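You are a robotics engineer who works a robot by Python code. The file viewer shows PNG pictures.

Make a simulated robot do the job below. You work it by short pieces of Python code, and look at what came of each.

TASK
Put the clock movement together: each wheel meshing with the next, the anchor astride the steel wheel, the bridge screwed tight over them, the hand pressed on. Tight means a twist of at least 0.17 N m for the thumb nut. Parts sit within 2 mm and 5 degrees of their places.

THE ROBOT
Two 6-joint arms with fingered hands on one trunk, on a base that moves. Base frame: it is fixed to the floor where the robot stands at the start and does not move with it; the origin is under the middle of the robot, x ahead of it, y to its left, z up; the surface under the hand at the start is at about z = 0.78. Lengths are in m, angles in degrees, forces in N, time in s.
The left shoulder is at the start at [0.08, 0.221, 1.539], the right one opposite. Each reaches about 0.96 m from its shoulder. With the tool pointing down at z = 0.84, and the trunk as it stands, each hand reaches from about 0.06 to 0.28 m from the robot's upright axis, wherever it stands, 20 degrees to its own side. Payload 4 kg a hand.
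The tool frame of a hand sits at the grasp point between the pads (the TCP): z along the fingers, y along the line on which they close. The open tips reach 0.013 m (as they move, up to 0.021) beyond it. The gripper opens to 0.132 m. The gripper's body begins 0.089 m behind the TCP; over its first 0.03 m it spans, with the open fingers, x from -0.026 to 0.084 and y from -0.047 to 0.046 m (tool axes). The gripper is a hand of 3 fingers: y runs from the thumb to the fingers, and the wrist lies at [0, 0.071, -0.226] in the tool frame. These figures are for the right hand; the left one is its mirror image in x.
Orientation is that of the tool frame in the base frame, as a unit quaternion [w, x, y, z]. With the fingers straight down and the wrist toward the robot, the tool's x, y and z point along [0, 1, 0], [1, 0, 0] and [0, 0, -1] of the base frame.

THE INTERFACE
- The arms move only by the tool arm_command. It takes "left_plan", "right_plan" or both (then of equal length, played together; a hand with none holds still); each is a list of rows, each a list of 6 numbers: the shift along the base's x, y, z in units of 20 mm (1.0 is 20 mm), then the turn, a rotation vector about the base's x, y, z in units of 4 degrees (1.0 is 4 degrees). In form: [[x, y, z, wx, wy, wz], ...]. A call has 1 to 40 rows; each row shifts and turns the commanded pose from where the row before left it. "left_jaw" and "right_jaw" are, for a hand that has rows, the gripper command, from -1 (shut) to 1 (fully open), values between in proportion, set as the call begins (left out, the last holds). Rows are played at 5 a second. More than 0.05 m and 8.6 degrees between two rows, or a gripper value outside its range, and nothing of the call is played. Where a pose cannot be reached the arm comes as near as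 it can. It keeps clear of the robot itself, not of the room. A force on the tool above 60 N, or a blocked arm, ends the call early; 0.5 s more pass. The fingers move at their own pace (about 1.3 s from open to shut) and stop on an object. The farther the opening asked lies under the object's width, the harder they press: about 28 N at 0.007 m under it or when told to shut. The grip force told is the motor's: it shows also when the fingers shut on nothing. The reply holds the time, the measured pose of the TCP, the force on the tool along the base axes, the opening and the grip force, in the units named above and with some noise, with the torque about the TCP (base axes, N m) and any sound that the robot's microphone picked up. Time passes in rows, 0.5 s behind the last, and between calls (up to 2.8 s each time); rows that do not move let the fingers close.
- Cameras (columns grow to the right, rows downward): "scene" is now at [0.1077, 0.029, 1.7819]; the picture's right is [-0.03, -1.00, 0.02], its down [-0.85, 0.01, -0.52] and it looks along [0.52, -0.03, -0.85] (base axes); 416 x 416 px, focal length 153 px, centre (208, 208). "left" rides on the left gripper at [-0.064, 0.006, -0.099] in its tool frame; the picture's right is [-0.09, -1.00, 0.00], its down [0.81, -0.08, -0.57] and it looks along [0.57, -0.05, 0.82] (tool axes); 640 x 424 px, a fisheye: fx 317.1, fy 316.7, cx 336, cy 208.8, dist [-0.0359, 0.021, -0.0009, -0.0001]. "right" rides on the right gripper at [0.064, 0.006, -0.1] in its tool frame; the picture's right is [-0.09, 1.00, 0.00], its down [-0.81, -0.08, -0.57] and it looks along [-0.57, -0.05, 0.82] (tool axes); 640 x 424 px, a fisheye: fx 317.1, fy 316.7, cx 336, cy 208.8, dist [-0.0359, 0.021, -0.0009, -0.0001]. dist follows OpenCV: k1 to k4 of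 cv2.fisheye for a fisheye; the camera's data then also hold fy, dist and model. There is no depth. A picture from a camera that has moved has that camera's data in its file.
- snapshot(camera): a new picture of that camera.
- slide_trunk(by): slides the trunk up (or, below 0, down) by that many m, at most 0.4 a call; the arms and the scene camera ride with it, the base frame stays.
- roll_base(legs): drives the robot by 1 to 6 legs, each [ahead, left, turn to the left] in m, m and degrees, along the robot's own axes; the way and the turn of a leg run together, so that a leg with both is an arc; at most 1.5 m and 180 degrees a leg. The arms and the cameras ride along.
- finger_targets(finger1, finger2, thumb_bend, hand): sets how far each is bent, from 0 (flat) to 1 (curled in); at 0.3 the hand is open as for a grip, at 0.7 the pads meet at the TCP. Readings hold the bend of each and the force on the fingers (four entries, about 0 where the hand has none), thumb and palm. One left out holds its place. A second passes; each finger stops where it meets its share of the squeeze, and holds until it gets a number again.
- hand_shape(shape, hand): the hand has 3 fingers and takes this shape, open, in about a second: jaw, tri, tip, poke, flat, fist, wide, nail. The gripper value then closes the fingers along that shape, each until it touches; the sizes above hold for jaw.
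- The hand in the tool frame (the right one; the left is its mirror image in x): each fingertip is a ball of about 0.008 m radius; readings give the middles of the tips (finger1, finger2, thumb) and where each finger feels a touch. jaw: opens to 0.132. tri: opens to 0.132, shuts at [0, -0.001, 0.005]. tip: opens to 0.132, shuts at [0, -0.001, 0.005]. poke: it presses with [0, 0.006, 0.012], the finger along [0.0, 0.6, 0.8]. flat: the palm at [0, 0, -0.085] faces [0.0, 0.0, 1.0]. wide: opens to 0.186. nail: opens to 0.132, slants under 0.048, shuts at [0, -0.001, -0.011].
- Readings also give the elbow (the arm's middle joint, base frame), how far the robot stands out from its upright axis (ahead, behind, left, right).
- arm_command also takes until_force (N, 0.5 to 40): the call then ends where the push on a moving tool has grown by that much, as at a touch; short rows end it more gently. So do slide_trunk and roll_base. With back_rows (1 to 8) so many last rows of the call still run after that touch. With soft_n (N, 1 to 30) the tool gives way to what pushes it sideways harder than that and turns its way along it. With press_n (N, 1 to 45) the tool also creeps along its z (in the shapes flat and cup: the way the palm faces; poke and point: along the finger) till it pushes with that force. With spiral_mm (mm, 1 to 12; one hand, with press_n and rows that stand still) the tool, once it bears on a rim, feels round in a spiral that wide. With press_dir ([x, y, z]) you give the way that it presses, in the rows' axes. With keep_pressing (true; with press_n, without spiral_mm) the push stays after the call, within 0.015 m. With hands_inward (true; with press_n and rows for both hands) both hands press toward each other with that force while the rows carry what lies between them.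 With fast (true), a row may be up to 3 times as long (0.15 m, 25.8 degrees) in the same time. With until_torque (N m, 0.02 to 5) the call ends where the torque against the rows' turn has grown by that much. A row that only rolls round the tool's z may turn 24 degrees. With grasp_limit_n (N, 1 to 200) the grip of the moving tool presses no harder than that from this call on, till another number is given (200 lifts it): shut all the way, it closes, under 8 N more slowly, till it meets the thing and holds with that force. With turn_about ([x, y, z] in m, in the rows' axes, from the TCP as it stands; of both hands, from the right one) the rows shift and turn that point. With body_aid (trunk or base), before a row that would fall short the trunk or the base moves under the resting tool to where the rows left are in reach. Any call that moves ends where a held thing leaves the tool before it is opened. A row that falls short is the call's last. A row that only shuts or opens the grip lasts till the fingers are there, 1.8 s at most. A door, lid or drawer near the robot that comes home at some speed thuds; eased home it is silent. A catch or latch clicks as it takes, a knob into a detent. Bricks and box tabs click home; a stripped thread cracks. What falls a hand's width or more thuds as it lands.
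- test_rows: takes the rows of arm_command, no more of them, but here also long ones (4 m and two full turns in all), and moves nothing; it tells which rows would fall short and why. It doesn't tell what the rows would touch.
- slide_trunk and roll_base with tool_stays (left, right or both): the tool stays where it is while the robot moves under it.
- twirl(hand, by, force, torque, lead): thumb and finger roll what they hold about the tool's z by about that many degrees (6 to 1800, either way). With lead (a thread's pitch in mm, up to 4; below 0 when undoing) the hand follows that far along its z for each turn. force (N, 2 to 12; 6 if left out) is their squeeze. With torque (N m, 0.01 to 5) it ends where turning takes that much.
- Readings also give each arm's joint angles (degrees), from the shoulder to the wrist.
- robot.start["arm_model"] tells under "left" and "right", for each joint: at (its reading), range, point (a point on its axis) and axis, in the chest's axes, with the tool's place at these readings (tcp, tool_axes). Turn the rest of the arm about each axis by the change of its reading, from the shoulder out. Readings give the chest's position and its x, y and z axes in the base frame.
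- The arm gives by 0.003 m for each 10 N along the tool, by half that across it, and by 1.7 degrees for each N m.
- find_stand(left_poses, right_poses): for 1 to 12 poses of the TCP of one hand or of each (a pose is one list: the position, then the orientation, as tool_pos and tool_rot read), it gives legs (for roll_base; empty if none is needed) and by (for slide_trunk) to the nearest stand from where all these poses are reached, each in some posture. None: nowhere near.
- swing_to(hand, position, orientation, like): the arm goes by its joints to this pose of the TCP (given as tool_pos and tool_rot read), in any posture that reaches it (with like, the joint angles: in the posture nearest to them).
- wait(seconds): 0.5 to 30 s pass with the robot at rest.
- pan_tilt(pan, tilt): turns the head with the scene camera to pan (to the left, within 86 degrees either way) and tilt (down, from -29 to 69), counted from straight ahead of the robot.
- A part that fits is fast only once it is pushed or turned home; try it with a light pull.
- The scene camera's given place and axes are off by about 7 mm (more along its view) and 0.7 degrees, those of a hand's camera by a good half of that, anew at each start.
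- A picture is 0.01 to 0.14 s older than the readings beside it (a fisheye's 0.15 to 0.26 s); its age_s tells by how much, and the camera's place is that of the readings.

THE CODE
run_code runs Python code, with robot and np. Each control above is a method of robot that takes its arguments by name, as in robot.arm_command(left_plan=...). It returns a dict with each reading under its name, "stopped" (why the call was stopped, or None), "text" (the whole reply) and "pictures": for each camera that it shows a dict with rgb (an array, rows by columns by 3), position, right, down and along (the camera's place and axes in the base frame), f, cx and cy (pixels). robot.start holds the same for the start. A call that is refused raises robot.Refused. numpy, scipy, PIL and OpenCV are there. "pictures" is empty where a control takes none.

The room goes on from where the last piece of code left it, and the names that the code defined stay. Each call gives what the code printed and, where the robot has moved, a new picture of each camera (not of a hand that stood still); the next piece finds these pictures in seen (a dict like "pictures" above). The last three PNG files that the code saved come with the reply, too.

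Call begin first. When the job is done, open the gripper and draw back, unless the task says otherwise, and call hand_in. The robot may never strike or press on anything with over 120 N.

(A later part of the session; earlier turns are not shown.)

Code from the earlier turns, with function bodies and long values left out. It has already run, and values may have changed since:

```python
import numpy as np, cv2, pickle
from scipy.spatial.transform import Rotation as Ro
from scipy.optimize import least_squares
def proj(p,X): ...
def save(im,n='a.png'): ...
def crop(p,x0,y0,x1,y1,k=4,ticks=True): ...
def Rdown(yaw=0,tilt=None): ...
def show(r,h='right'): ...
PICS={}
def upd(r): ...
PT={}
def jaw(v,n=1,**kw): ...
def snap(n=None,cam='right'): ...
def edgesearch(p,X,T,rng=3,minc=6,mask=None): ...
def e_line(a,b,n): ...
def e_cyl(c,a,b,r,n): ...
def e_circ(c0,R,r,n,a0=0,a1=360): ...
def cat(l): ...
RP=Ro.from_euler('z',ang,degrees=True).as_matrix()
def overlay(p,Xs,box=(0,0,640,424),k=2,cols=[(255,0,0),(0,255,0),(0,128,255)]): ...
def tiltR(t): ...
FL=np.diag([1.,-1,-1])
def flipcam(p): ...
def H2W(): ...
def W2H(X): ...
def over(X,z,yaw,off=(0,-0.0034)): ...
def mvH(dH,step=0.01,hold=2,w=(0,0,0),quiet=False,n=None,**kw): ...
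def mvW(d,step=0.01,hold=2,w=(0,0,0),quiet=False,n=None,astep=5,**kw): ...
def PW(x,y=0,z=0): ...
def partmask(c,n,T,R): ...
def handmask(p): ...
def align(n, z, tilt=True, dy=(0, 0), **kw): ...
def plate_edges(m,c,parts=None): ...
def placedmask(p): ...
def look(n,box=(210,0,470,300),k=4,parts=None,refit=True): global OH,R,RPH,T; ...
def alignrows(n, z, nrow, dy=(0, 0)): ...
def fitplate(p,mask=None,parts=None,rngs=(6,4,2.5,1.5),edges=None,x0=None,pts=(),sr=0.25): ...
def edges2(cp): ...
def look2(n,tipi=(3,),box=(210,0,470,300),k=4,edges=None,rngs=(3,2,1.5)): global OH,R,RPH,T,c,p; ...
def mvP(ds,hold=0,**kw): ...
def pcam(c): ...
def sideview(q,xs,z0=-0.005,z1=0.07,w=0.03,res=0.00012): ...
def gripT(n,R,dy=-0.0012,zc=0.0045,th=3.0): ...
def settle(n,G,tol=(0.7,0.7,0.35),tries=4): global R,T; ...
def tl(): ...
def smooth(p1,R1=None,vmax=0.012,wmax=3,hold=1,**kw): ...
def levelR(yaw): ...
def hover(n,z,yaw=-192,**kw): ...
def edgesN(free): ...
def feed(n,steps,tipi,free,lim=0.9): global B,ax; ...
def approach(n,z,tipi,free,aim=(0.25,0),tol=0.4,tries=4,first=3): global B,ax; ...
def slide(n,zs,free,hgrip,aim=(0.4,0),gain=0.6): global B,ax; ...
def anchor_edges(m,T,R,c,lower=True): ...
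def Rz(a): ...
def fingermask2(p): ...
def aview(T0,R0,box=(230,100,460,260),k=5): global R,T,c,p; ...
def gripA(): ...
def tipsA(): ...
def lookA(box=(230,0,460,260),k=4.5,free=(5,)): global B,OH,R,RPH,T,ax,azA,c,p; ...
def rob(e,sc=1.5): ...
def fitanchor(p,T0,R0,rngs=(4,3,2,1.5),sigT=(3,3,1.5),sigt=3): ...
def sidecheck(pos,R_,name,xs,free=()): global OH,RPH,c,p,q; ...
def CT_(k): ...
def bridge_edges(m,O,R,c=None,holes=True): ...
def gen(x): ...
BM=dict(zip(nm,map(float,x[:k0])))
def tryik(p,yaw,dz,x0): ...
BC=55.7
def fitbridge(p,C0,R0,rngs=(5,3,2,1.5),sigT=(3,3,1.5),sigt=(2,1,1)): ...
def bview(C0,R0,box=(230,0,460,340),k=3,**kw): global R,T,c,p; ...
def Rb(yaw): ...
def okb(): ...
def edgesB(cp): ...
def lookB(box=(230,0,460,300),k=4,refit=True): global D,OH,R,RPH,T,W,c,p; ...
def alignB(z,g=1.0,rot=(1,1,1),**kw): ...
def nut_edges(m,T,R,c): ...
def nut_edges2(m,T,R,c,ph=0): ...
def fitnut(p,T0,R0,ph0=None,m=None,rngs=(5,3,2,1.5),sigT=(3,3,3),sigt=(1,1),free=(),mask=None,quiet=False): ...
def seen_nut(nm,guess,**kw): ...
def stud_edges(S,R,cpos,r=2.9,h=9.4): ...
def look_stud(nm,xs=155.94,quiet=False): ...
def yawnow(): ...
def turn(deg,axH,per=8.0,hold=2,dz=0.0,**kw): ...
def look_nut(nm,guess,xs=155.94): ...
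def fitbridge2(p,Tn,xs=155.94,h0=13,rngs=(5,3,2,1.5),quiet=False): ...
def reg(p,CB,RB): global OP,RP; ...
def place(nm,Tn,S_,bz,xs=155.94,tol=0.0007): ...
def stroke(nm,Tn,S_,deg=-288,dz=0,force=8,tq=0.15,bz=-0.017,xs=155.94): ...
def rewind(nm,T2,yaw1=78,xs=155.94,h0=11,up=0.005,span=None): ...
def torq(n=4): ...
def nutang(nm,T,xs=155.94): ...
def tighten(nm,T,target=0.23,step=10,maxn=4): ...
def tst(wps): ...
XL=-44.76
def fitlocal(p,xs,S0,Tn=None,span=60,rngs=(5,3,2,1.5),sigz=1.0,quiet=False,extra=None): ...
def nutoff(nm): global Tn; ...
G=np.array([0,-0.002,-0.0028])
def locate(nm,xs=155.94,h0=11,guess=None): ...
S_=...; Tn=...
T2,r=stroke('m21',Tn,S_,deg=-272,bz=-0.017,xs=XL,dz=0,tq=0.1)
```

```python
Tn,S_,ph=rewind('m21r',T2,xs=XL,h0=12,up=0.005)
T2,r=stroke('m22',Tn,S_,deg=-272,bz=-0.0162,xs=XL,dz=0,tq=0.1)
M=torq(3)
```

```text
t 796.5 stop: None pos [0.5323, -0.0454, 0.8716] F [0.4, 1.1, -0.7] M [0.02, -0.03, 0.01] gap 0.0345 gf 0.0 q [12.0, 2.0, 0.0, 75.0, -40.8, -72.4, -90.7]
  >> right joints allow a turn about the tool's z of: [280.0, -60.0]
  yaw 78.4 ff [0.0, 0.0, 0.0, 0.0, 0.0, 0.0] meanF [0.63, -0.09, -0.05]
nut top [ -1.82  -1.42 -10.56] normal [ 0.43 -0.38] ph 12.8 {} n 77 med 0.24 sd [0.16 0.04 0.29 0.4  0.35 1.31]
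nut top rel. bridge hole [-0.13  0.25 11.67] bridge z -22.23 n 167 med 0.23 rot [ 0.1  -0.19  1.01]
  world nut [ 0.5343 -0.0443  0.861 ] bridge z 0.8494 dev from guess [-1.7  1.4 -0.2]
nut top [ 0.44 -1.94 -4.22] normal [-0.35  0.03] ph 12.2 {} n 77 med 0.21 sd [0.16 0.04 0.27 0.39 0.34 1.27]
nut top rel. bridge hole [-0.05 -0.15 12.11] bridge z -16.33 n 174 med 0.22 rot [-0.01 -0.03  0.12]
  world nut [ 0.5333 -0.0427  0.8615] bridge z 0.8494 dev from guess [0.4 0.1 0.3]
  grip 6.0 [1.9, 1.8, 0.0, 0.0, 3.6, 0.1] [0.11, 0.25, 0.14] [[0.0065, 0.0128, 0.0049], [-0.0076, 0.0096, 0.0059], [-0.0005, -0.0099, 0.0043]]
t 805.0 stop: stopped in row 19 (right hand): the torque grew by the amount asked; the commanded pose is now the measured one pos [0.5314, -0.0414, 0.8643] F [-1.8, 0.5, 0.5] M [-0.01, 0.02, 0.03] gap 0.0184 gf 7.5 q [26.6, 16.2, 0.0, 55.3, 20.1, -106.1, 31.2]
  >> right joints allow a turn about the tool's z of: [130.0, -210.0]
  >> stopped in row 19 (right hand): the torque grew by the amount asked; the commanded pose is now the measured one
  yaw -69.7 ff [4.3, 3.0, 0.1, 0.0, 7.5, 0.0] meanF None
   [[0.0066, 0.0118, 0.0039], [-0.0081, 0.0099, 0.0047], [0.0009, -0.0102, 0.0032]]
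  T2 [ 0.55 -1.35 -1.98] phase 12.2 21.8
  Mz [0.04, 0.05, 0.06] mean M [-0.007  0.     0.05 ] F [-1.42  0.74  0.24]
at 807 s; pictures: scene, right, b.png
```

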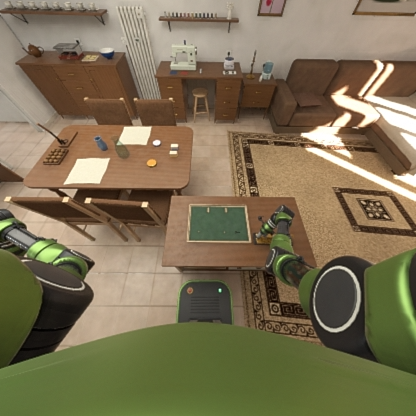

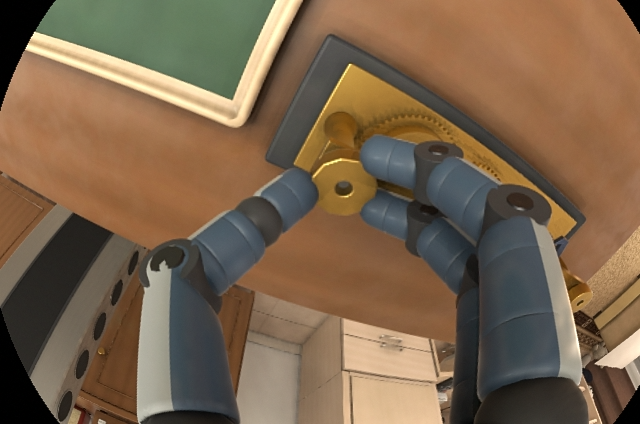

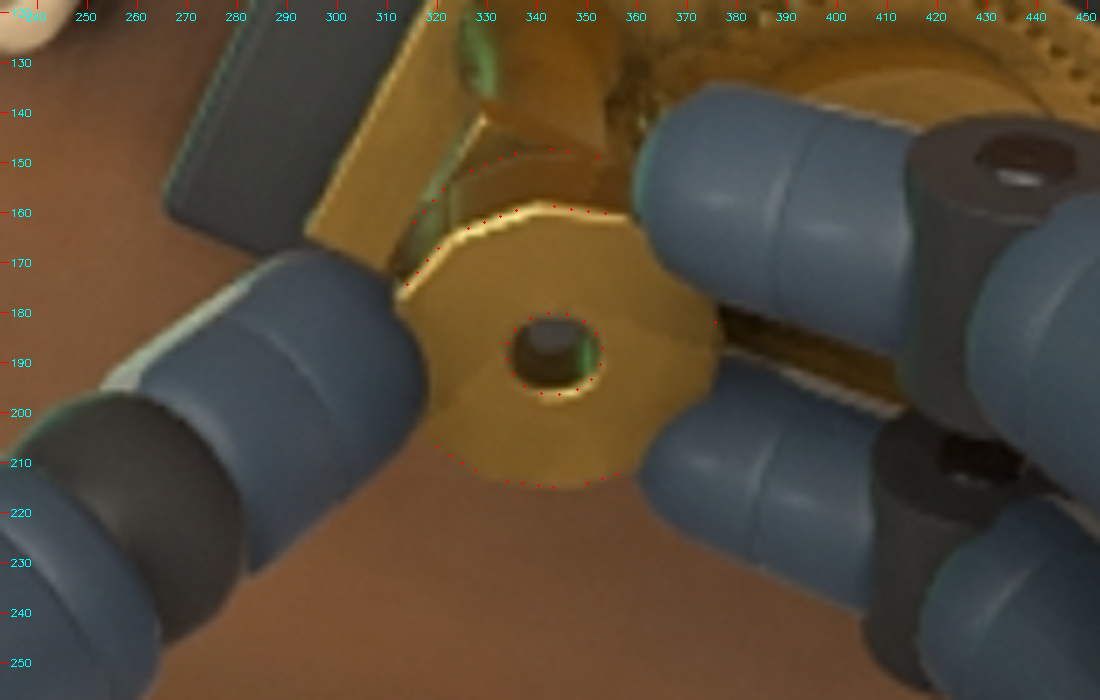

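```python
r=jaw(-0.5,4)
r=mvW([0,0,0.005],n=2,hold=1); assert not r['stopped']
r=turn(35-yawnow(),T2,per=8,hold=2)
Tn,S_,ph=locate('m23',XL,h0=13)
T1,S1,ph=place('m23',Tn,S_,-0.0153,XL)
M0=torq(4)
r=jaw(-1,10,grasp_limit_n=30); print('  grip',r['right_grasp_force'],r['right_finger forces'],r['right_mean force'],r.get('right_touch'))
M1=torq(3); Ta,pha=nutang('m24',T1)
Tb,M=tighten('m25',Ta,target=0.245,step=8,maxn=5)
```

```text
t 809.4 stop: None pos [0.5312, -0.0405, 0.8692] F [-0.7, 0.9, 0.4] M [0.0, 0.02, -0.03] gap 0.0317 gf 0.0 q [26.5, 15.6, 0.0, 57.1, 20.2, -107.2, 31.7]
  >> right joints allow a turn about the tool's z of: [130.0, -210.0]
t 812.6 stop: None pos [0.5328, -0.0443, 0.87] F [-0.1, 0.2, 0.2] M [-0.01, -0.01, 0.02] gap 0.0317 gf 0.0 q [12.8, 10.6, 0.0, 64.0, -33.9, -96.3, -56.6]
  >> right joints allow a turn about the tool's z of: [240.0, -100.0]
  yaw 34.9 ff [0.0, 0.1, 0.1, 0.0, 0.0, 0.0] meanF [0.35, -0.16, 0.47]
nut top [ 0.74 -0.67 -7.02] normal [-0.12 -0.07] ph 20.3 {} n 80 med 0.3 sd [0.15 0.04 0.28 0.38 0.35 1.23]
nut top rel. bridge hole [ 0.11 -0.75 12.42] bridge z -19.43 n 75 med 0.43 rot [-0.47 -0.29  0.68]
  world nut [ 0.5329 -0.0433  0.863 ] bridge z 0.8506 dev from guess [-0.7  0.4  0.7]
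nut top [-0.49 -2.22 -3.02] normal [ 0.2  -0.06] ph 19.6 {} n 79 med 0.25 sd [0.14 0.04 0.25 0.37 0.33 1.21]
nut top rel. bridge hole [-0.47 -0.95 13.9 ] bridge z -16.93 n 79 med 0.23 rot [-0.13 -0.19 -0.11]
  world nut [ 0.5321 -0.0428  0.8625] bridge z 0.8486 dev from guess [-0.5 -0.2 -0.1]
nut top [ 0.   -2.11 -1.36] normal [ 0.28 -0.07] ph 20.3 {} n 81 med 0.23 sd [0.14 0.04 0.25 0.38 0.33 1.18]
nut top rel. bridge hole [ 0.32 -0.73 13.57] bridge z -14.93 n 81 med 0.26 rot [-0.05 -0.14 -0.03]
  world nut [ 0.5322 -0.0429  0.8623] bridge z 0.8488 dev from guess [ 0.  -0.1  0. ]
  Mz [-0.01, -0.01, -0.01, -0.03] mean M [-0.008 -0.008 -0.015] F [-0.2  -0.15 -0.04]
  grip 28.2 [13.1, 13.6, 0.1, 0.1, 27.3, 0.1] [-1.24, -0.48, 0.1] [[0.0074, 0.0112, 0.0059], [-0.0075, 0.0128, 0.0047], [-0.0007, -0.0094, 0.0043]]
  Mz [-0.06, -0.06, -0.1] mean M [ 0.013 -0.02  -0.073] F [-2.46 -0.79 -0.07]
  nut [-0.79 -2.71 -1.2 ] phase in hand 22.3 yaw 34.6
t 821.6 stop: None pos [0.5285, -0.0439, 0.8613] F [-3.6, 0.9, -0.8] M [0.01, -0.03, 0.11] gap 0.0157 gf 27.5 q [13.6, 12.2, 0.0, 60.7, -31.1, -98.3, -49.9]
  >> right joints allow a turn about the tool's z of: [230.0, -110.0]
  yaw 27.2 ff [16.8, 11.7, 0.0, 0.1, 27.4, 0.0] meanF None
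  Mz [0.08, 0.06, 0.08, 0.05] mean M [0.018 0.    0.068] F [-3.24  0.   -0.03]
  nut [-0.48 -2.56 -0.76] phase in hand 18.1 yaw 27.1
   [[0.0075, 0.011, 0.0054], [-0.0084, 0.0118, 0.0043], [0.0, -0.0089, 0.0033]]
t 824.8 stop: None pos [0.5291, -0.0434, 0.8634] F [-2.7, -0.9, -0.4] M [0.03, -0.02, 0.13] gap 0.015 gf 27.9 q [14.4, 13.5, 0.0, 58.9, -27.9, -101.2, -43.6]
  >> right joints allow a turn about the tool's z of: [220.0, -120.0]
  yaw 19.3 ff [17.5, 12.1, 0.1, 0.0, 26.7, 0.0] meanF None
  Mz [0.15, 0.18, 0.17, 0.15] mean M [ 0.032 -0.03   0.162] F [-2.65  0.09 -0.03]
  nut [-0.69 -2.6  -0.81] phase in hand 9.6 yaw 19.2
   [[0.0087, 0.0112, 0.0045], [-0.0081, 0.0118, 0.0035], [0.0004, -0.0092, 0.0026]]
t 827.9 stop: None pos [0.5291, -0.0429, 0.8634] F [-3.7, 0.4, 0.0] M [0.02, -0.01, 0.21] gap 0.0154 gf 27.8 q [15.3, 14.7, 0.0, 57.3, -24.3, -103.7, -37.4]
  >> right joints allow a turn about the tool's z of: [220.0, -130.0]
  yaw 11.6 ff [18.3, 11.7, 0.1, 0.0, 27.5, 0.1] meanF None
  Mz [0.18, 0.19, 0.18, 0.22] mean M [ 0.018 -0.012  0.192] F [-3.27 -0.21 -0.13]
  nut [-0.55 -2.37 -0.57] phase in hand 5.1 yaw 11.3
   [[0.0079, 0.0105, 0.0051], [-0.0083, 0.0111, 0.0043], [0.0004, -0.0091, 0.0025]]
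t 831.1 stop: None pos [0.53, -0.0427, 0.8623] F [-3.5, 1.6, -0.9] M [0.0, 0.0, 0.25] gap 0.0151 gf 28.2 q [16.2, 15.9, 0.0, 55.4, -20.4, -105.9, -30.6]
  >> right joints allow a turn about the tool's z of: [210.0, -140.0]
  yaw 3.3 ff [20.5, 11.8, 0.1, 0.1, 27.9, 0.0] meanF None
  Mz [0.22, 0.24, 0.21, 0.2] mean M [ 0.015 -0.023  0.217] F [-3.52  0.99  0.08]
  nut [-0.39 -2.37 -0.31] phase in hand 29.2 yaw 3.2
   [[0.0081, 0.0096, 0.0046], [-0.0084, 0.0113, 0.0039], [-0.0003, -0.009, 0.0028]]
t 834.3 stop: None pos [0.5301, -0.0423, 0.8623] F [-3.5, 0.5, 0.6] M [0.02, -0.02, 0.23] gap 0.0151 gf 27.9 q [17.2, 16.8, 0.0, 54.2, -16.4, -107.5, -24.1]
  >> right joints allow a turn about the tool's z of: [200.0, -140.0]
  yaw -4.5 ff [20.8, 12.6, 0.1, 0.0, 27.9, 0.0] meanF None
  Mz [0.25, 0.25, 0.24, 0.25] mean M [ 0.012 -0.012  0.248] F [-2.75  0.38  0.1 ]
  nut [-0.48 -2.47 -0.27] phase in hand 20.8 yaw -4.5
   [[0.0081, 0.0098, 0.0054], [-0.0075, 0.0111, 0.0032], [-0.0004, -0.009, 0.0025]]
at 836 s; pictures: scene, right, b.png
```

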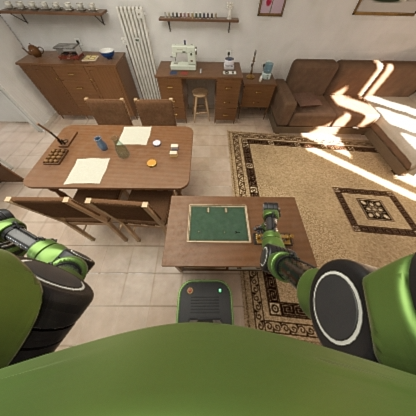

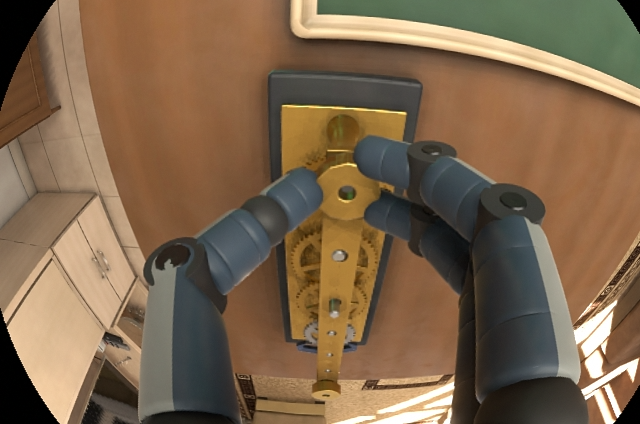

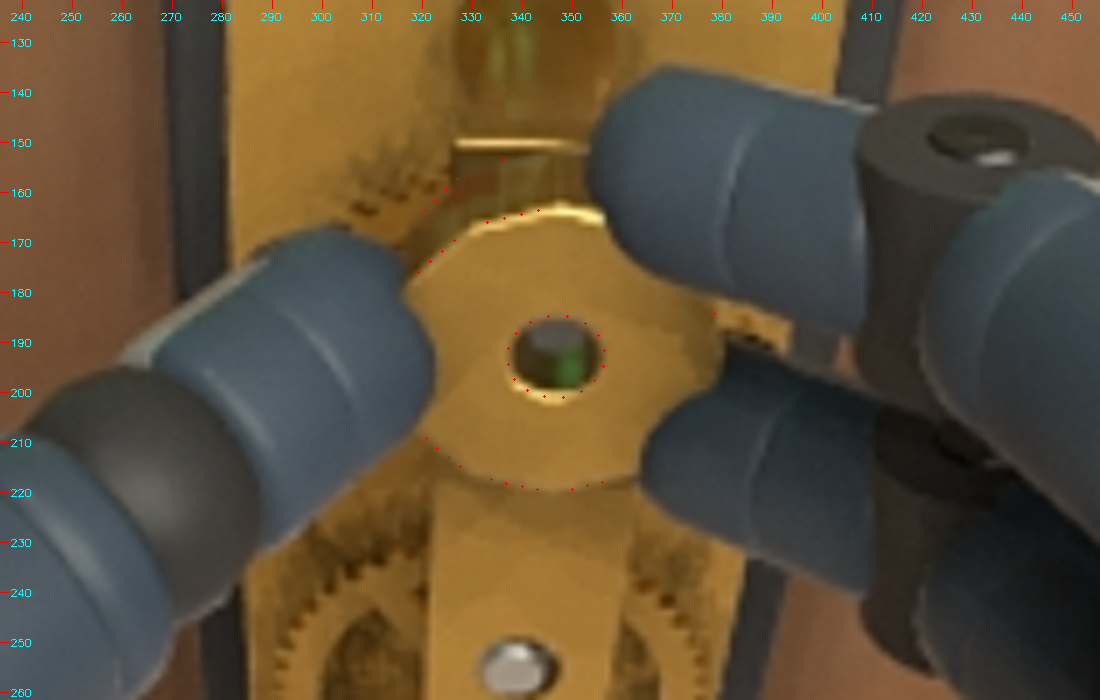

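```python
def azfit(p,Tn,xs):
    c=flipcam(p); RH=p['tR']@FL; best=None
    mk=fingermask2(p).copy()
    for a0 in np.arange(-24,7,2.0):
        R0=RH.T@Rz(a0)@RP if callable(Rz) and Rz(0).shape==(3,3) else None
        S0=Tn-R0[:,2]*0.0135
        X,T=bridge_edges(BM,S0-R0[:,0]*xs/1000,R0); k=np.linalg.norm(X-S0,axis=1)>0.02
        E=edgesearch(c,X[k],T[k],rng=3,mask=mk); sc=E[2].sum()-0.0
        e=np.abs(((proj(c,X[k])-E[0])*E[1]).sum(1)); sc=(np.exp(-e**2/2)*E[2]).sum()
        if best is None or sc>best[0]: best=(sc,a0)
    x=np.zeros(6); R0=RH.T@Rz(best[1])@RP; S0=Tn-R0[:,2]*0.0135
    def pose(x): return S0+x[:3]/1000,Ro.from_rotvec(np.radians(x[3:])).as_matrix()@R0
    def gen(x):
        S_,R_=pose(x); X,T=bridge_edges(BM,S_-R_[:,0]*xs/1000,R_); return X[k],T[k]
    for rng in (4,3,2,1.5):
        E=edgesearch(c,*gen(x),rng=rng,mask=mk)
        f=lambda x: np.r_[rob(((proj(c,gen(x)[0])-E[0])*E[1]).sum(1)*E[2]/0.6),x[:3]/(.7,.7,1),x[3:]/(.4,.4,3)]
        x=least_squares(f,x,max_nfev=20).x
    R=RH@pose(x)[1]; return np.degrees(np.arctan2(R[1,0],R[0,0])),E[2].sum(),gen(x)[0][E[2]],c
for nm in ['m23a','m24']+['m25_%d'%i for i in range(5)]:
    az,n,pts,c=azfit(PICS[nm],np.array([-0.0005,-0.0024,-0.001]),XL); print(nm,round(az,2),n)
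save(overlay(c,[pts],(240,120,440,424),3),'a.png')
```

```text
m23a -103.48 78
m24 -101.83 48
m25_0 -103.85 92
m25_1 -103.34 173
m25_2 -103.37 199
m25_3 -103.23 199
m25_4 -103.38 195
at 836 s; pictures: a.png
```

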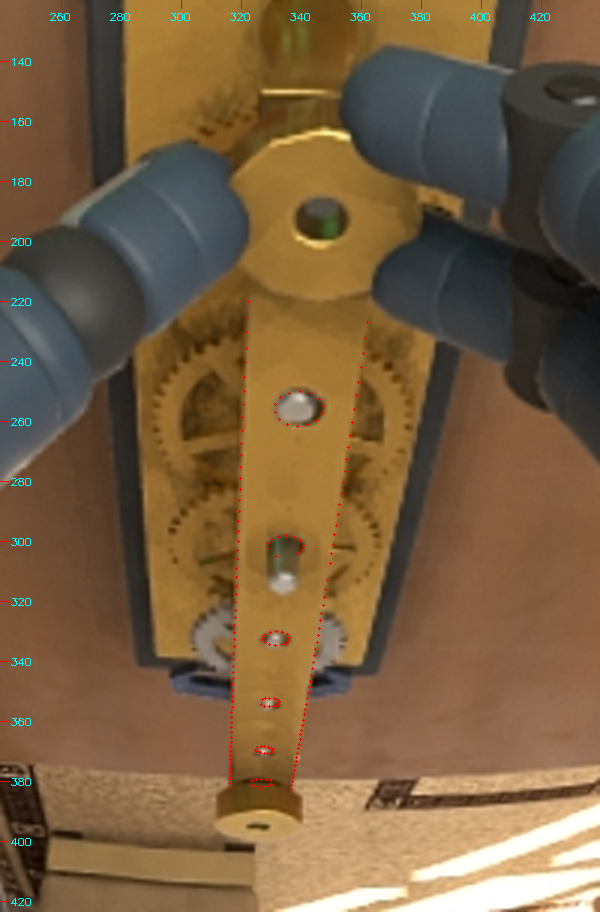

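```python
r=jaw(-0.5,5,grasp_limit_n=8); show(r)
Tx,phx=nutang('m26',Tb)
r=mvW([0,0,0.009],n=2,hold=0); assert not r['stopped']
r=turn(78-yawnow(),G,per=8,hold=0); assert not r['stopped']
r=mvW([0,0,0.025],step=0.012,hold=0)
XA=37.22
r=smooth(over(PW(XA,0,0),0.888,78,off=(0,-0.002)),Rdown(78),vmax=0.015,hold=2)
p=snap('h0'); RH=p['tR']@FL
CB,RB,pts,c=fitbridge(p,RH.T@(PW(BC,0,51.1)-p['tp']),RH.T@RP,rngs=(8,5,3,2,1.5),sigT=(8,8,1.5),sigt=(1,1,3))
reg(p,CB,RB)
uv=proj(c,CB+RB@np.array([XA-BC,0,5])/1000)[0]; b=(int(uv[0]-30),int(uv[1]-25),int(uv[0]+30),int(uv[1]+25))
save(crop(p,*b,14),'a.png')
```

```text
t 838.2 stop: None pos [0.53, -0.0431, 0.863] F [1.0, -0.7, 0.4] M [-0.01, 0.03, -0.03] gap 0.0344 gf 0.0 q [17.3, 17.0, 0.0, 54.0, -16.0, -107.7, -23.3]
  >> right joints allow a turn about the tool's z of: [200.0, -140.0]
  nut [-0.05 -1.63 -0.44] phase in hand 20.6 yaw -5.4
t 839.0 stop: None pos [0.5311, -0.043, 0.8721] F [0.7, -0.6, -0.7] M [0.0, -0.01, 0.02] gap 0.0344 gf 0.0 q [17.3, 16.2, 0.0, 56.8, -16.2, -109.6, -24.0]
  >> right joints allow a turn about the tool's z of: [200.0, -140.0]
t 841.7 stop: None pos [0.5318, -0.0444, 0.8734] F [0.9, 0.5, -0.3] M [0.01, 0.02, -0.01] gap 0.0344 gf 0.1 q [12.0, 2.0, 0.0, 75.4, -40.9, -72.8, -90.7]
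  >> right joints allow a turn about the tool's z of: [280.0, -60.0]
  yaw 77.8 ff [0.0, 0.0, 0.1, 0.0, 0.1, 0.0] meanF None
t 842.7 stop: None pos [0.5321, -0.0443, 0.8974] F [-0.9, -0.3, -0.3] M [0.05, 0.02, 0.0] gap 0.0344 gf 0.0 q [12.0, 0.6, 0.0, 81.2, -40.1, -75.9, -93.3]
  >> right joints allow a turn about the tool's z of: [90.0, -60.0]
t 844.7 stop: None pos [0.5141, -0.1254, 0.8891] F [0.1, 0.0, -0.2] M [0.01, 0.01, -0.01] gap 0.0344 gf 0.1 q [23.5, 5.0, 0.0, 74.5, -39.6, -67.2, -101.3]
  >> right joints allow a turn about the tool's z of: [290.0, -50.0]
bridge top centre [  0.03  16.56 -40.38] normal [0.4  0.17] az 88.79 n 180 med 0.27 sd [0.08 0.09 0.18 0.12 0.48 0.06]
OP [ 0.5234 -0.0872  0.797 ] az -103.38
at 845 s; pictures: scene, right, b.png, a.png
```

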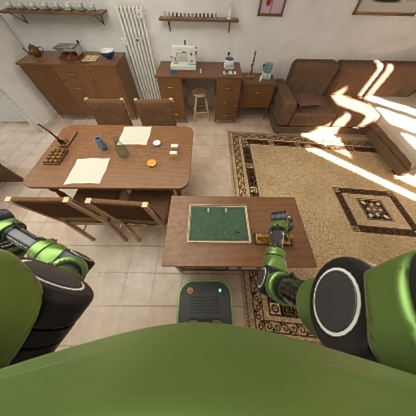

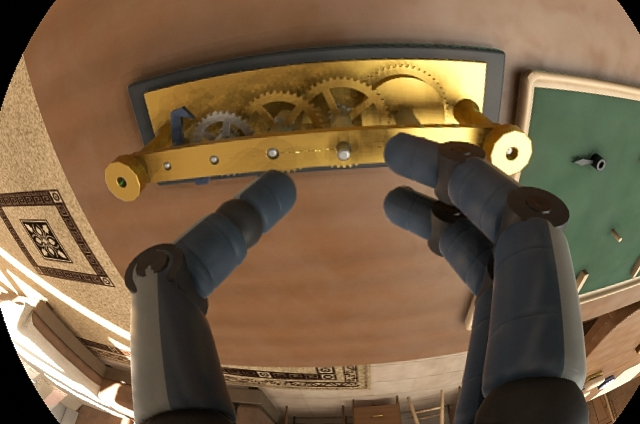

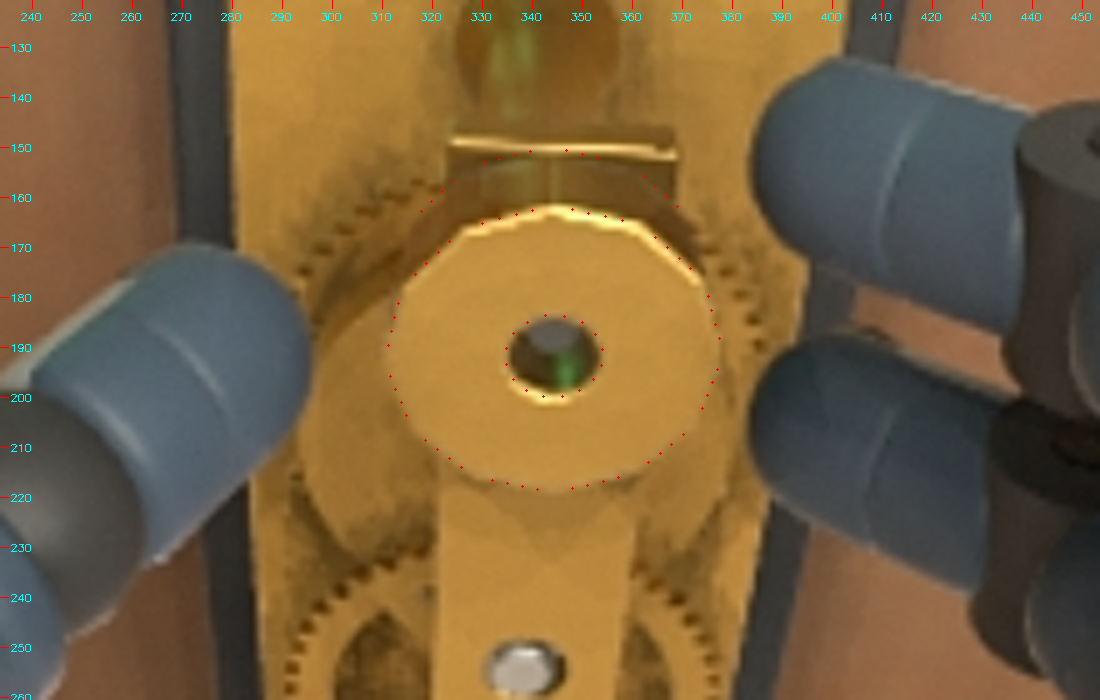

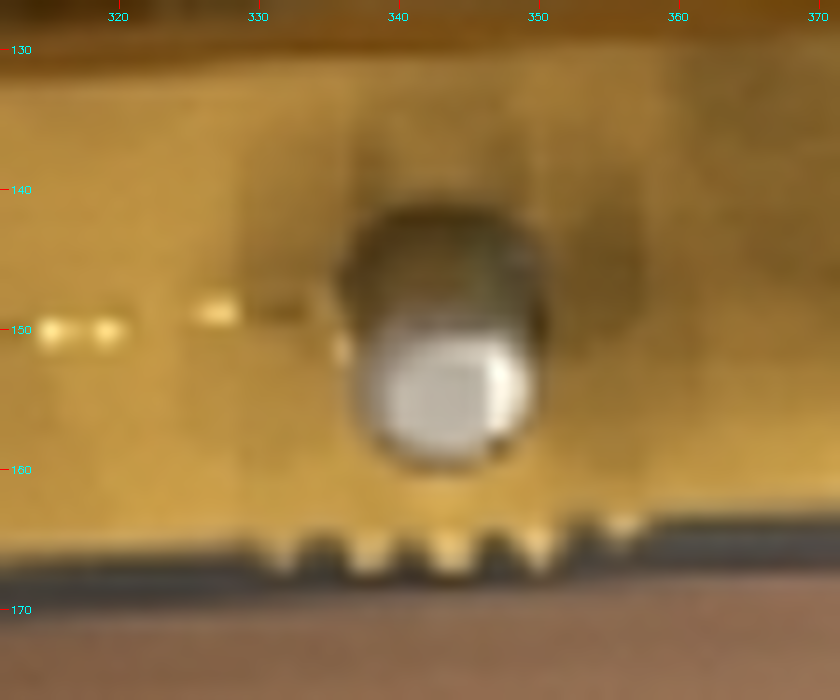

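```python
A2ref=dict(p=p,CB=CB,RB=RB)
r=smooth(over(PT['hand'],0.888,110,off=(0,-0.003)),Rdown(110),vmax=0.025,wmax=6,hold=0)
r=smooth(over(PT['hand'],0.835,138,off=(0,-0.003)),Rdown(138),vmax=0.012,wmax=6,hold=2)
p1=snap('h1')
r=smooth(over(PT['hand'],0.815,138,off=(0,-0.003)),Rdown(138),vmax=0.008,hold=2)
p2=snap('h2')
ims=[]
for p in(p1,p2):
    uv=proj(p,PT['hand'])[0]; b=(int(uv[0]-55),int(uv[1]-80),int(uv[0]+35),int(uv[1]+25))
    im=crop(p,*b,8); ims.append((255*(im/255.)**0.6).astype(np.uint8))
save(np.hstack(ims),'a.png')
```

```text
t 847.7 stop: None pos [0.6097, 0.0917, 0.8864] F [0.9, 0.3, -0.1] M [0.0, 0.01, 0.01] gap 0.0344 gf 0.0 q [-9.3, 2.6, 0.0, 77.1, -39.9, -67.6, -101.0]
  >> right joints allow a turn about the tool's z of: [290.0, -50.0]
t 849.7 stop: None pos [0.6113, 0.0923, 0.8355] F [1.0, -0.5, 0.6] M [0.0, -0.04, -0.02] gap 0.0344 gf 0.1 q [-5.9, 1.4, 0.0, 69.3, -34.2, -41.7, -123.7]
  >> right joints allow a turn about the tool's z of: [320.0, -20.0]
t 850.9 stop: None pos [0.6094, 0.0912, 0.8144] F [0.0, -0.6, 0.7] M [-0.01, 0.0, 0.01] gap 0.0344 gf 0.2 q [-6.1, 3.2, 0.0, 63.2, -37.9, -38.5, -119.5]
  >> right joints allow a turn about the tool's z of: [110.0, -20.0]
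at 851 s; pictures: scene, right, a.png
```

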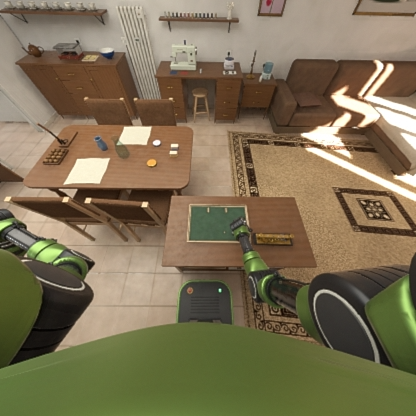

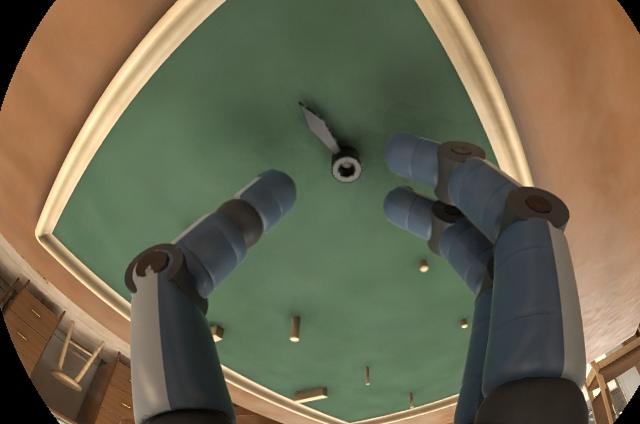

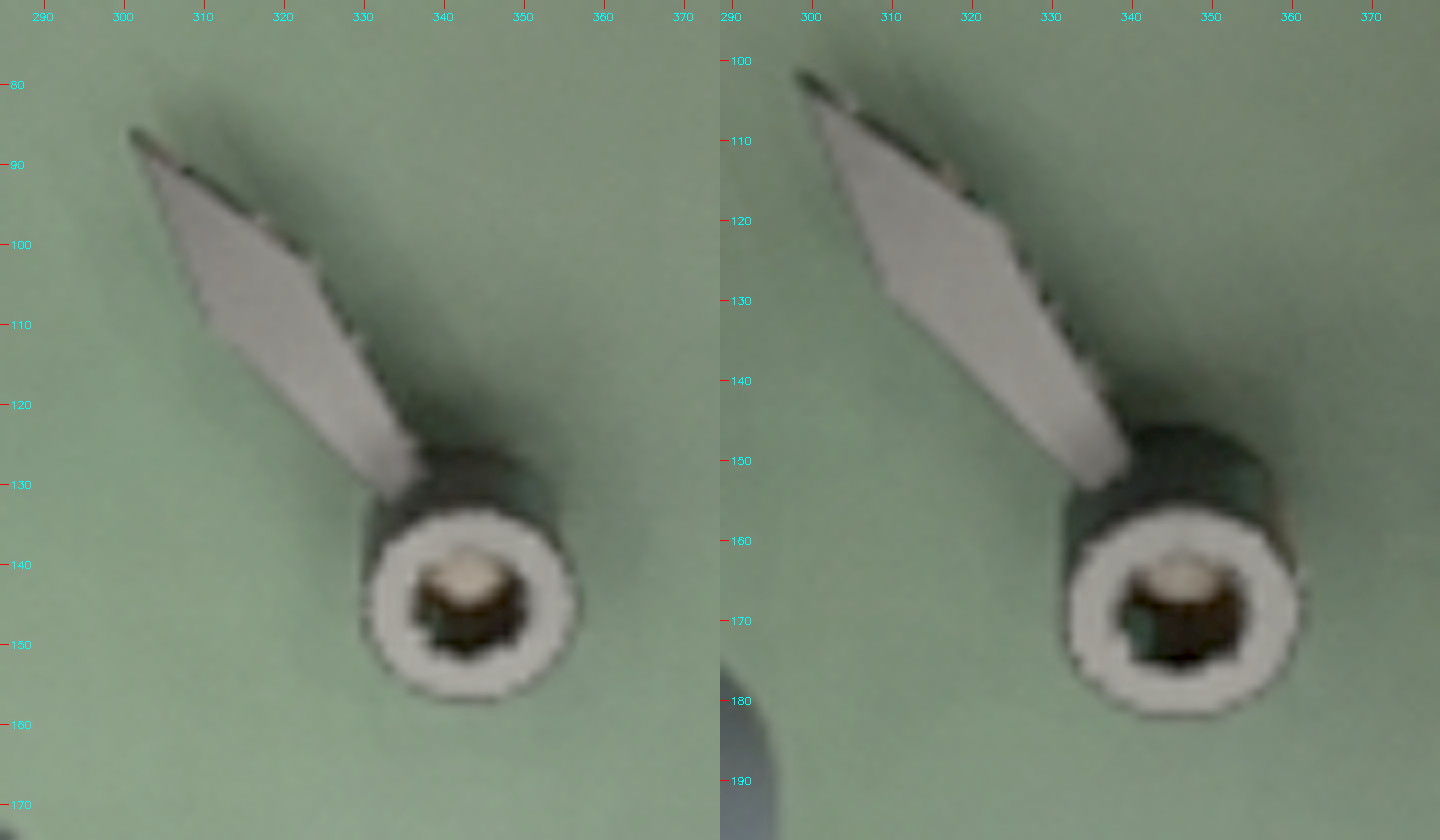

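```python
HM=dict(R=6.2,rh=3.4,h=12.0,zp=9.5,L=35.0,Ls=22.0,ws=3.8,w0=1.6)
def hand_edges(m,T,R,cp,az=None):
    # T top centre, R[:,0] along the pointer, R[:,2] axis
    mm=0.001; ax=R[:,2]; w=R.T@(cp-T); a=np.degrees(np.arctan2(w[1],w[0])) if az is None else az
    Pp=lambda x,y: T+R@np.array([x,y,-m['zp']])*mm
    L=[e_circ(T,R,m['R']*mm,32),e_circ(T,R,m['rh']*mm,14),e_cyl(cp,T-ax*0.003,T-ax*(m['h']-3)*mm,m['R']*mm,5),e_circ(T-ax*m['h']*mm,R,m['R']*mm,9,a-10 ,a+60)]
    for s in(-1,1):
        A_,B_,C_=Pp(6.5,s*m['w0']),Pp(m['Ls'],s*m['ws']),Pp(m['L'],0)
        L+= [e_line(A_*0.9+B_*0.1,A_*0.1+B_*0.9,10),e_line(B_*0.9+C_*0.1,B_*0.15+C_*0.85,8)]
    return cat(L)
def handjoint(names,m,free,az0=-102):
    cs=[flipcam(PICS[n]) for n in names]; RHs=[PICS[n]['tR']@FL for n in names]; tps=[PICS[n]['tp'] for n in names]
    x=np.r_[0,0,0,az0,[m[k] for k in free],np.zeros(3*len(names))]; nf=len(free)
    def gen(x,i):
        mm_=dict(m,**dict(zip(free,x[4:4+nf]))); T=RHs[i].T@(PT['hand']+x[:3]/1000-tps[i])+x[4+nf+3*i:7+nf+3*i]/1000
        return hand_edges(mm_,T,RHs[i].T@Rz(x[3]),cs[i]['position'])
    for rng in(5,3,2,1.5,1.5):
        Es=[edgesearch(cs[i],*gen(x,i),rng=rng,mask=fingermask2(PICS[names[i]]),minc=2.5) for i in range(len(names))]
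        f=lambda x: np.concatenate([rob(((proj(cs[i],gen(x,i)[0])-E[0])*E[1]).sum(1)*E[2]/0.5) for i,E in enumerate(Es)]+[x[4+nf:]/0.7,x[:3]/3])
        r=least_squares(f,x,max_nfev=15); x=r.x
    sd=np.sqrt(np.diag(np.linalg.pinv(r.jac.T@r.jac)))
    print(x[:4].round(2),dict(zip(free,x[4:4+nf].round(2))),sd[:4+nf].round(2)); print(x[4+nf:].reshape(-1,3).round(2))
    ims=[]
    for i in range(len(names)):
        X=gen(x,i)[0]; uv=proj(cs[i],X).mean(0); b=(int(uv[0]-45),int(uv[1]-50),int(uv[0]+40),int(uv[1]+40)); ims.append(overlay(cs[i],[X[Es[i][2]]],b,5))
    save(np.hstack(ims),'a.png')
    return dict(m,**dict(zip(free,map(float,x[4:4+nf])))),x
HM2,x=handjoint(['h1','h2','n1','n5'],HM,list(HM))
```

```text
[  -0.53   -0.32   -0.04 -102.24] {'R': np.float64(6.05), 'rh': np.float64(3.43), 'h': np.float64(11.17), 'zp': np.float64(6.1), 'L': np.float64(32.77), 'Ls': np.float64(21.79), 'ws': np.float64(3.25), 'w0': np.float64(1.55)} [0.62 0.37 0.96 0.14 0.05 0.05 0.15 0.11 0.4  0.32 0.06 0.07]
[[-0.62  0.7  -1.06]
 [-0.03 -0.42 -0.96]
 [ 0.23  0.18  1.43]
 [ 0.36  0.22  0.59]]
at 851 s; pictures: a.png
```

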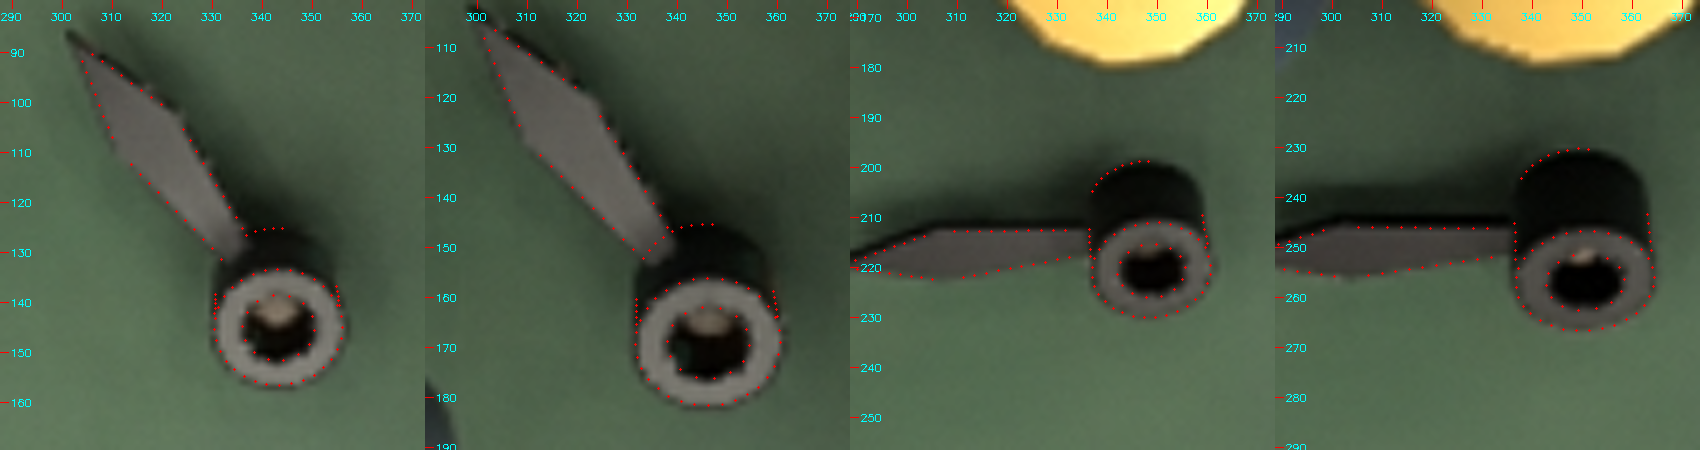

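```python
HM=HM2; PT['hand']=PT['hand']+x[:3]/1000
def fithand(nm,T0,R0,rngs=(6,4,2.5,1.5,1.5),sigT=(3,3,2),sigt=(1,1,5),p=None,quiet=False,mask=None):
    p=snap(nm) if p is None else p; c=flipcam(p); mk=fingermask2(p); x=np.zeros(6)
    if mask is not None: mk=mk|mask
    def pose(x): return T0+x[:3]/1000,Ro.from_rotvec(np.radians(x[3:])).as_matrix()@R0
    gen=lambda x: hand_edges(HM,*pose(x),c['position'])
    for rng in rngs:
        E=edgesearch(c,*gen(x),rng=rng,mask=mk,minc=2.5)
        f=lambda x: np.r_[rob(((proj(c,gen(x)[0])-E[0])*E[1]).sum(1)*E[2]/0.5),x[:3]/sigT,x[3:]/sigt]
        r=least_squares(f,x,max_nfev=20); x=r.x
    T_,R_=pose(x); sd=np.sqrt(np.diag(np.linalg.inv(r.jac.T@r.jac)))
    if not quiet: print('hub top',(T_*1000).round(2),'normal',np.degrees(R_[:2,2]).round(2),'az',round(np.degrees(np.arctan2(R_[1,0],R_[0,0])),1),'n',E[2].sum(),'med',round(np.median(np.abs(r.fun[:-6][E[2]]))*0.5,2),'sd',sd.round(2))
    uv=proj(c,T_)[0]; b=(int(uv[0]-75),int(uv[1]-85),int(uv[0]+65),int(uv[1]+40))
    im=overlay(c,[gen(x)[0][E[2]]],b,7); save((255*(im/255.)**0.7).astype(np.uint8),'b.png')
    return T_,R_
r=jaw(-0.68,3); print(r['right_fingertips'])
r=mvH([0,0,0],w=(-2,0,0),n=2)
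RHn=H2W()[1]; Th,Rh=fithand('h3',W2H(PT['hand']),RHn.T@Rz(-102.2),sigt=(.4,.4,3))
GH=np.array([0,-0.0038])
r=mvH([Th[0]-GH[0],Th[1]-GH[1],Th[2]+0.007],step=0.003)
Th,Rh=fithand('h4',np.r_[GH,-0.007],Rh,sigt=(.4,.4,3))
```

```text
[[0.0119, 0.0174, 0.0042], [-0.0122, 0.0186, 0.0059], [-0.0001, -0.0194, 0.0039]]
t 853.3 stop: None pos [0.6099, 0.0913, 0.8145] F [-0.3, 0.2, 0.2] M [-0.01, -0.02, 0.04] gap 0.0198 gf 0.0 q [-5.4, 4.0, 0.0, 62.7, -35.0, -39.3, -122.2]
  >> right joints allow a turn about the tool's z of: [100.0, -20.0]
hub top [ -1.1   -2.32 -20.3 ] normal [ 0.09 -1.9 ] az 29.5 n 100 med 0.22 sd [0.24 0.05 0.47 0.35 0.35 0.19]
t 854.8 stop: None pos [0.6104, 0.092, 0.8025] F [-0.1, 0.2, 0.3] M [-0.01, -0.01, -0.03] gap 0.0198 gf 0.1 q [-5.5, 5.6, 0.0, 58.0, -37.3, -36.8, -119.3]
  >> right joints allow a turn about the tool's z of: [80.0, -20.0]
hub top [-0.45 -3.14 -6.36] normal [-0.14 -2.2 ] az 29.5 n 100 med 0.26 sd [0.22 0.04 0.39 0.33 0.34 0.18]
at 855 s; pictures: scene, right, b.png
```

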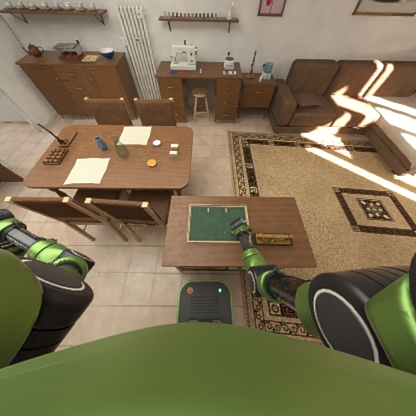

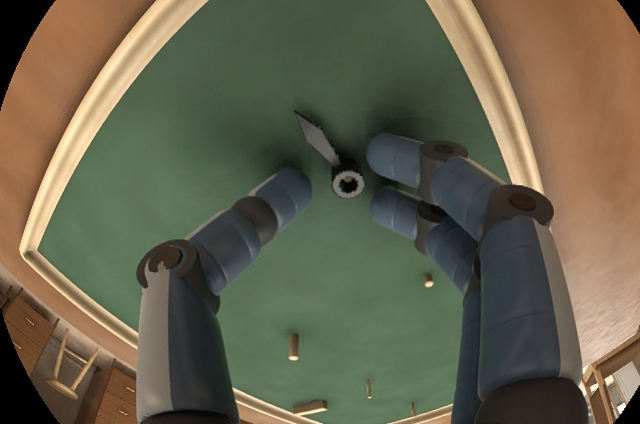

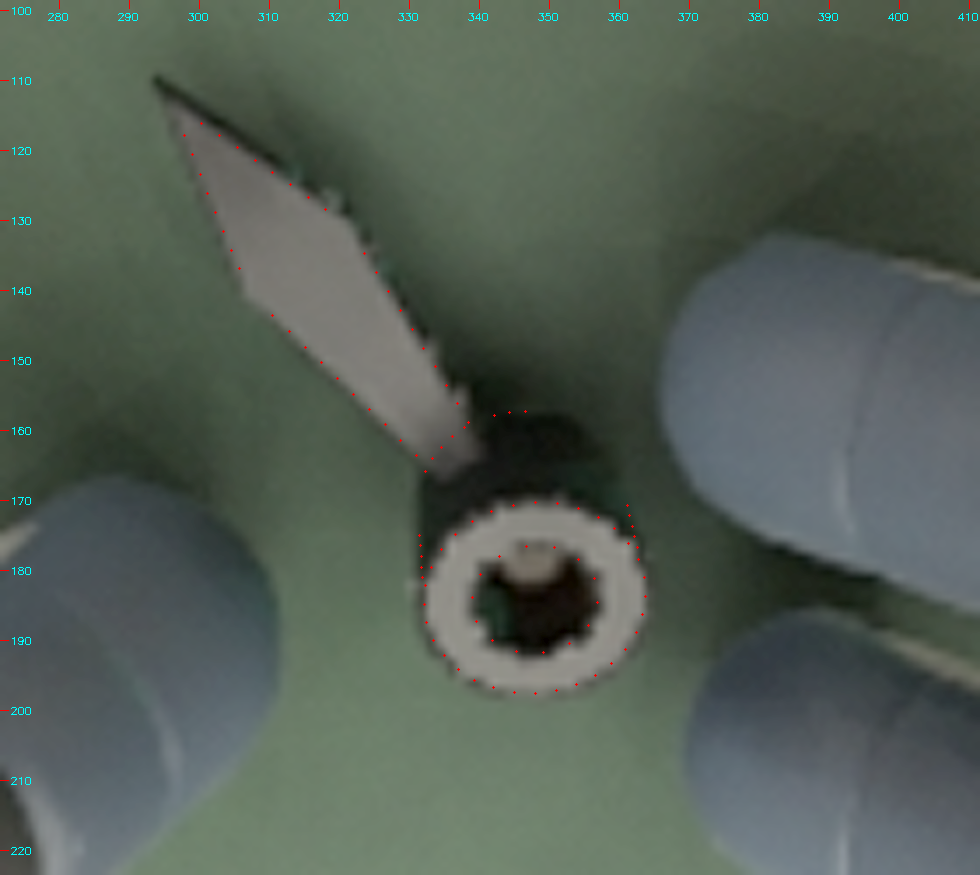

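```python
r=mvH([0,0.0005,-0.002],n=1,hold=1,quiet=True)
r=mvW([0,0,-0.0035],step=0.0007,hold=0,until_force=2.0); print(r['right_finger forces'],r.get('right_touch'))
r=upd(robot.wait(seconds=0.6)); print(r['right_mean force'],r['right_tool_pos'],r['right_finger forces'],r.get('right_touch'))
Th,Rh=fithand('h5',np.r_[GH,-0.003],Rh,sigt=(.4,.4,3))
```

```text
t 856.3 stop: stopped in row 3 (right hand): the force on the tool changed by as much as was asked; the commanded pose now lies on the row's line, as far along as the tool got pos [0.6118, 0.0906, 0.8003] F [-0.4, 1.1, 1.6] M [-0.01, -0.05, 0.0] gap 0.0205 gf 0.0 q [-5.4, 6.0, 0.0, 57.3, -37.7, -36.4, -118.9]
  >> right joints allow a turn about the tool's z of: [80.0, -20.0]
  >> stopped in row 3 (right hand): the force on the tool changed by as much as was asked; the commanded pose now lies on the row's line, as far along as the tool got
[0.0, 0.1, 0.0, 0.0, 1.4, 0.0] [None, None, [-0.0013, -0.0202, 0.0141]]
[-0.3, 0.57, 1.75] [0.6116, 0.0907, 0.8006] [0.1, 0.0, 0.0, 0.0, 2.3, 0.0] [None, None, [-0.001, -0.0208, 0.0145]]
hub top [ 0.03 -4.38 -4.71] normal [-0.47 -2.33] az 29.2 n 100 med 0.19 sd [0.21 0.04 0.37 0.33 0.33 0.17]
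at 857 s; pictures: scene, b.png
```

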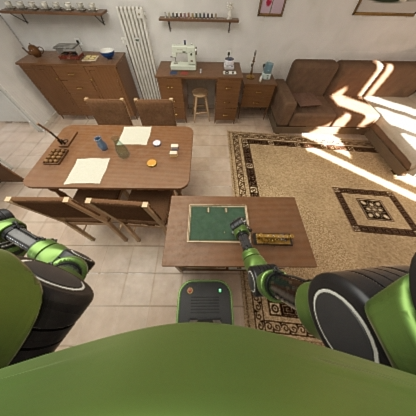

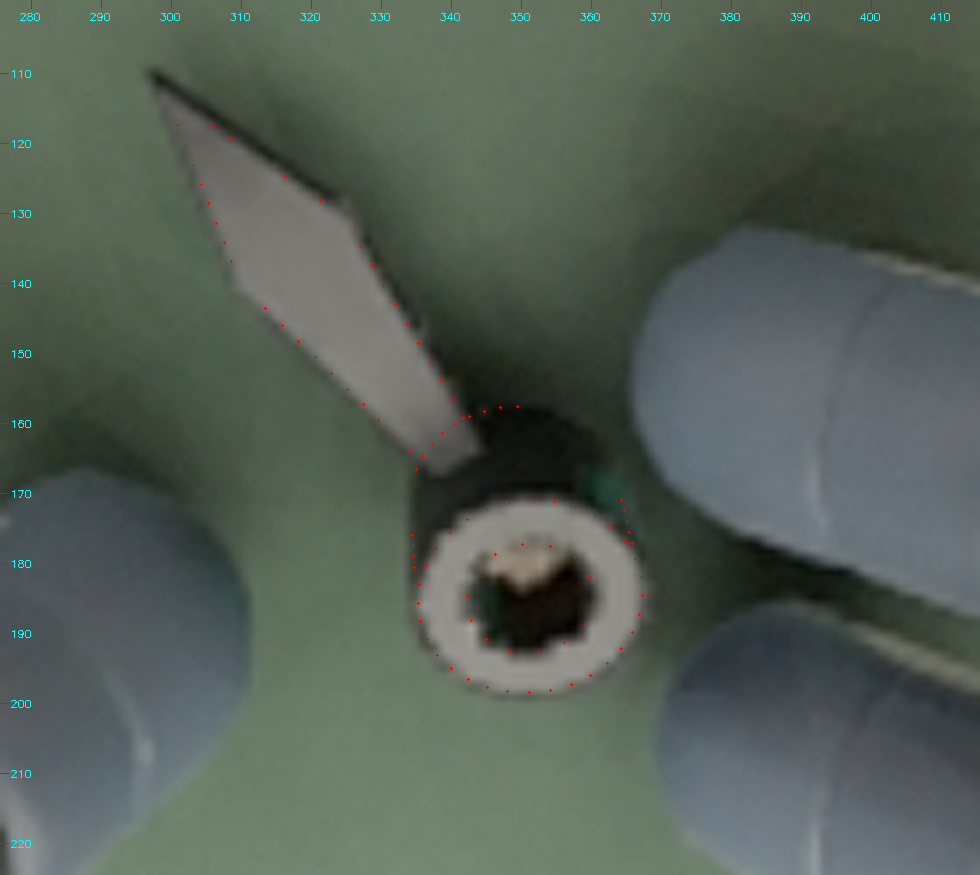

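```python
r=mvH([0.0002,-0.0005,0.0005],n=1,hold=2); print(r['right_finger forces'],r.get('right_touch'))
Th,Rh=fithand('h6',Th,Rh,sigt=(.4,.4,3))
r=jaw(-1,10,grasp_limit_n=3); show(r); print(r['right_finger forces'],r['right_fingertips'],r['right_mean force'],r.get('right_touch'))
Th,Rh=fithand('h7',Th,Rh,sigt=(4,4,8))
```

```text
t 857.7 stop: None pos [0.6113, 0.0918, 0.8003] F [0.1, 0.1, 1.5] M [-0.01, -0.03, 0.04] gap 0.0202 gf 0.0 q [-5.5, 5.8, 0.0, 57.7, -37.5, -36.7, -119.0]
  >> right joints allow a turn about the tool's z of: [80.0, -20.0]
[0.0, 0.0, 0.0, 0.0, 1.3, 0.0] [None, None, [-0.0014, -0.0219, 0.0151]]
hub top [ 0.33 -3.61 -5.36] normal [-0.56 -2.54] az 29.2 n 100 med 0.26 sd [0.21 0.04 0.38 0.33 0.34 0.17]
t 860.5 stop: None pos [0.611, 0.0915, 0.8001] F [-0.1, 0.2, 0.4] M [0.01, -0.01, 0.03] gap 0.0009 gf 2.5 q [-5.5, 5.7, 0.0, 57.7, -37.5, -36.7, -119.1]
  >> right joints allow a turn about the tool's z of: [80.0, -20.0]
[2.6, 1.4, 0.1, 0.0, 2.9, 0.0] [[0.0115, 0.01, 0.0062], [-0.0125, 0.0089, 0.0056], [0.0002, -0.0102, 0.0043]] [0.0, 0.06, 0.58] [[0.0059, 0.005, 0.0052], [-0.0052, 0.0073, 0.0049], [0.0004, -0.0029, 0.004]]
hub top [ 0.35 -3.39 -4.39] normal [ 0.52 -5.25] az 30.6 n 64 med 0.11 sd [0.26 0.07 0.49 0.86 0.82 0.25]
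at 861 s; pictures: scene, right, b.png
```

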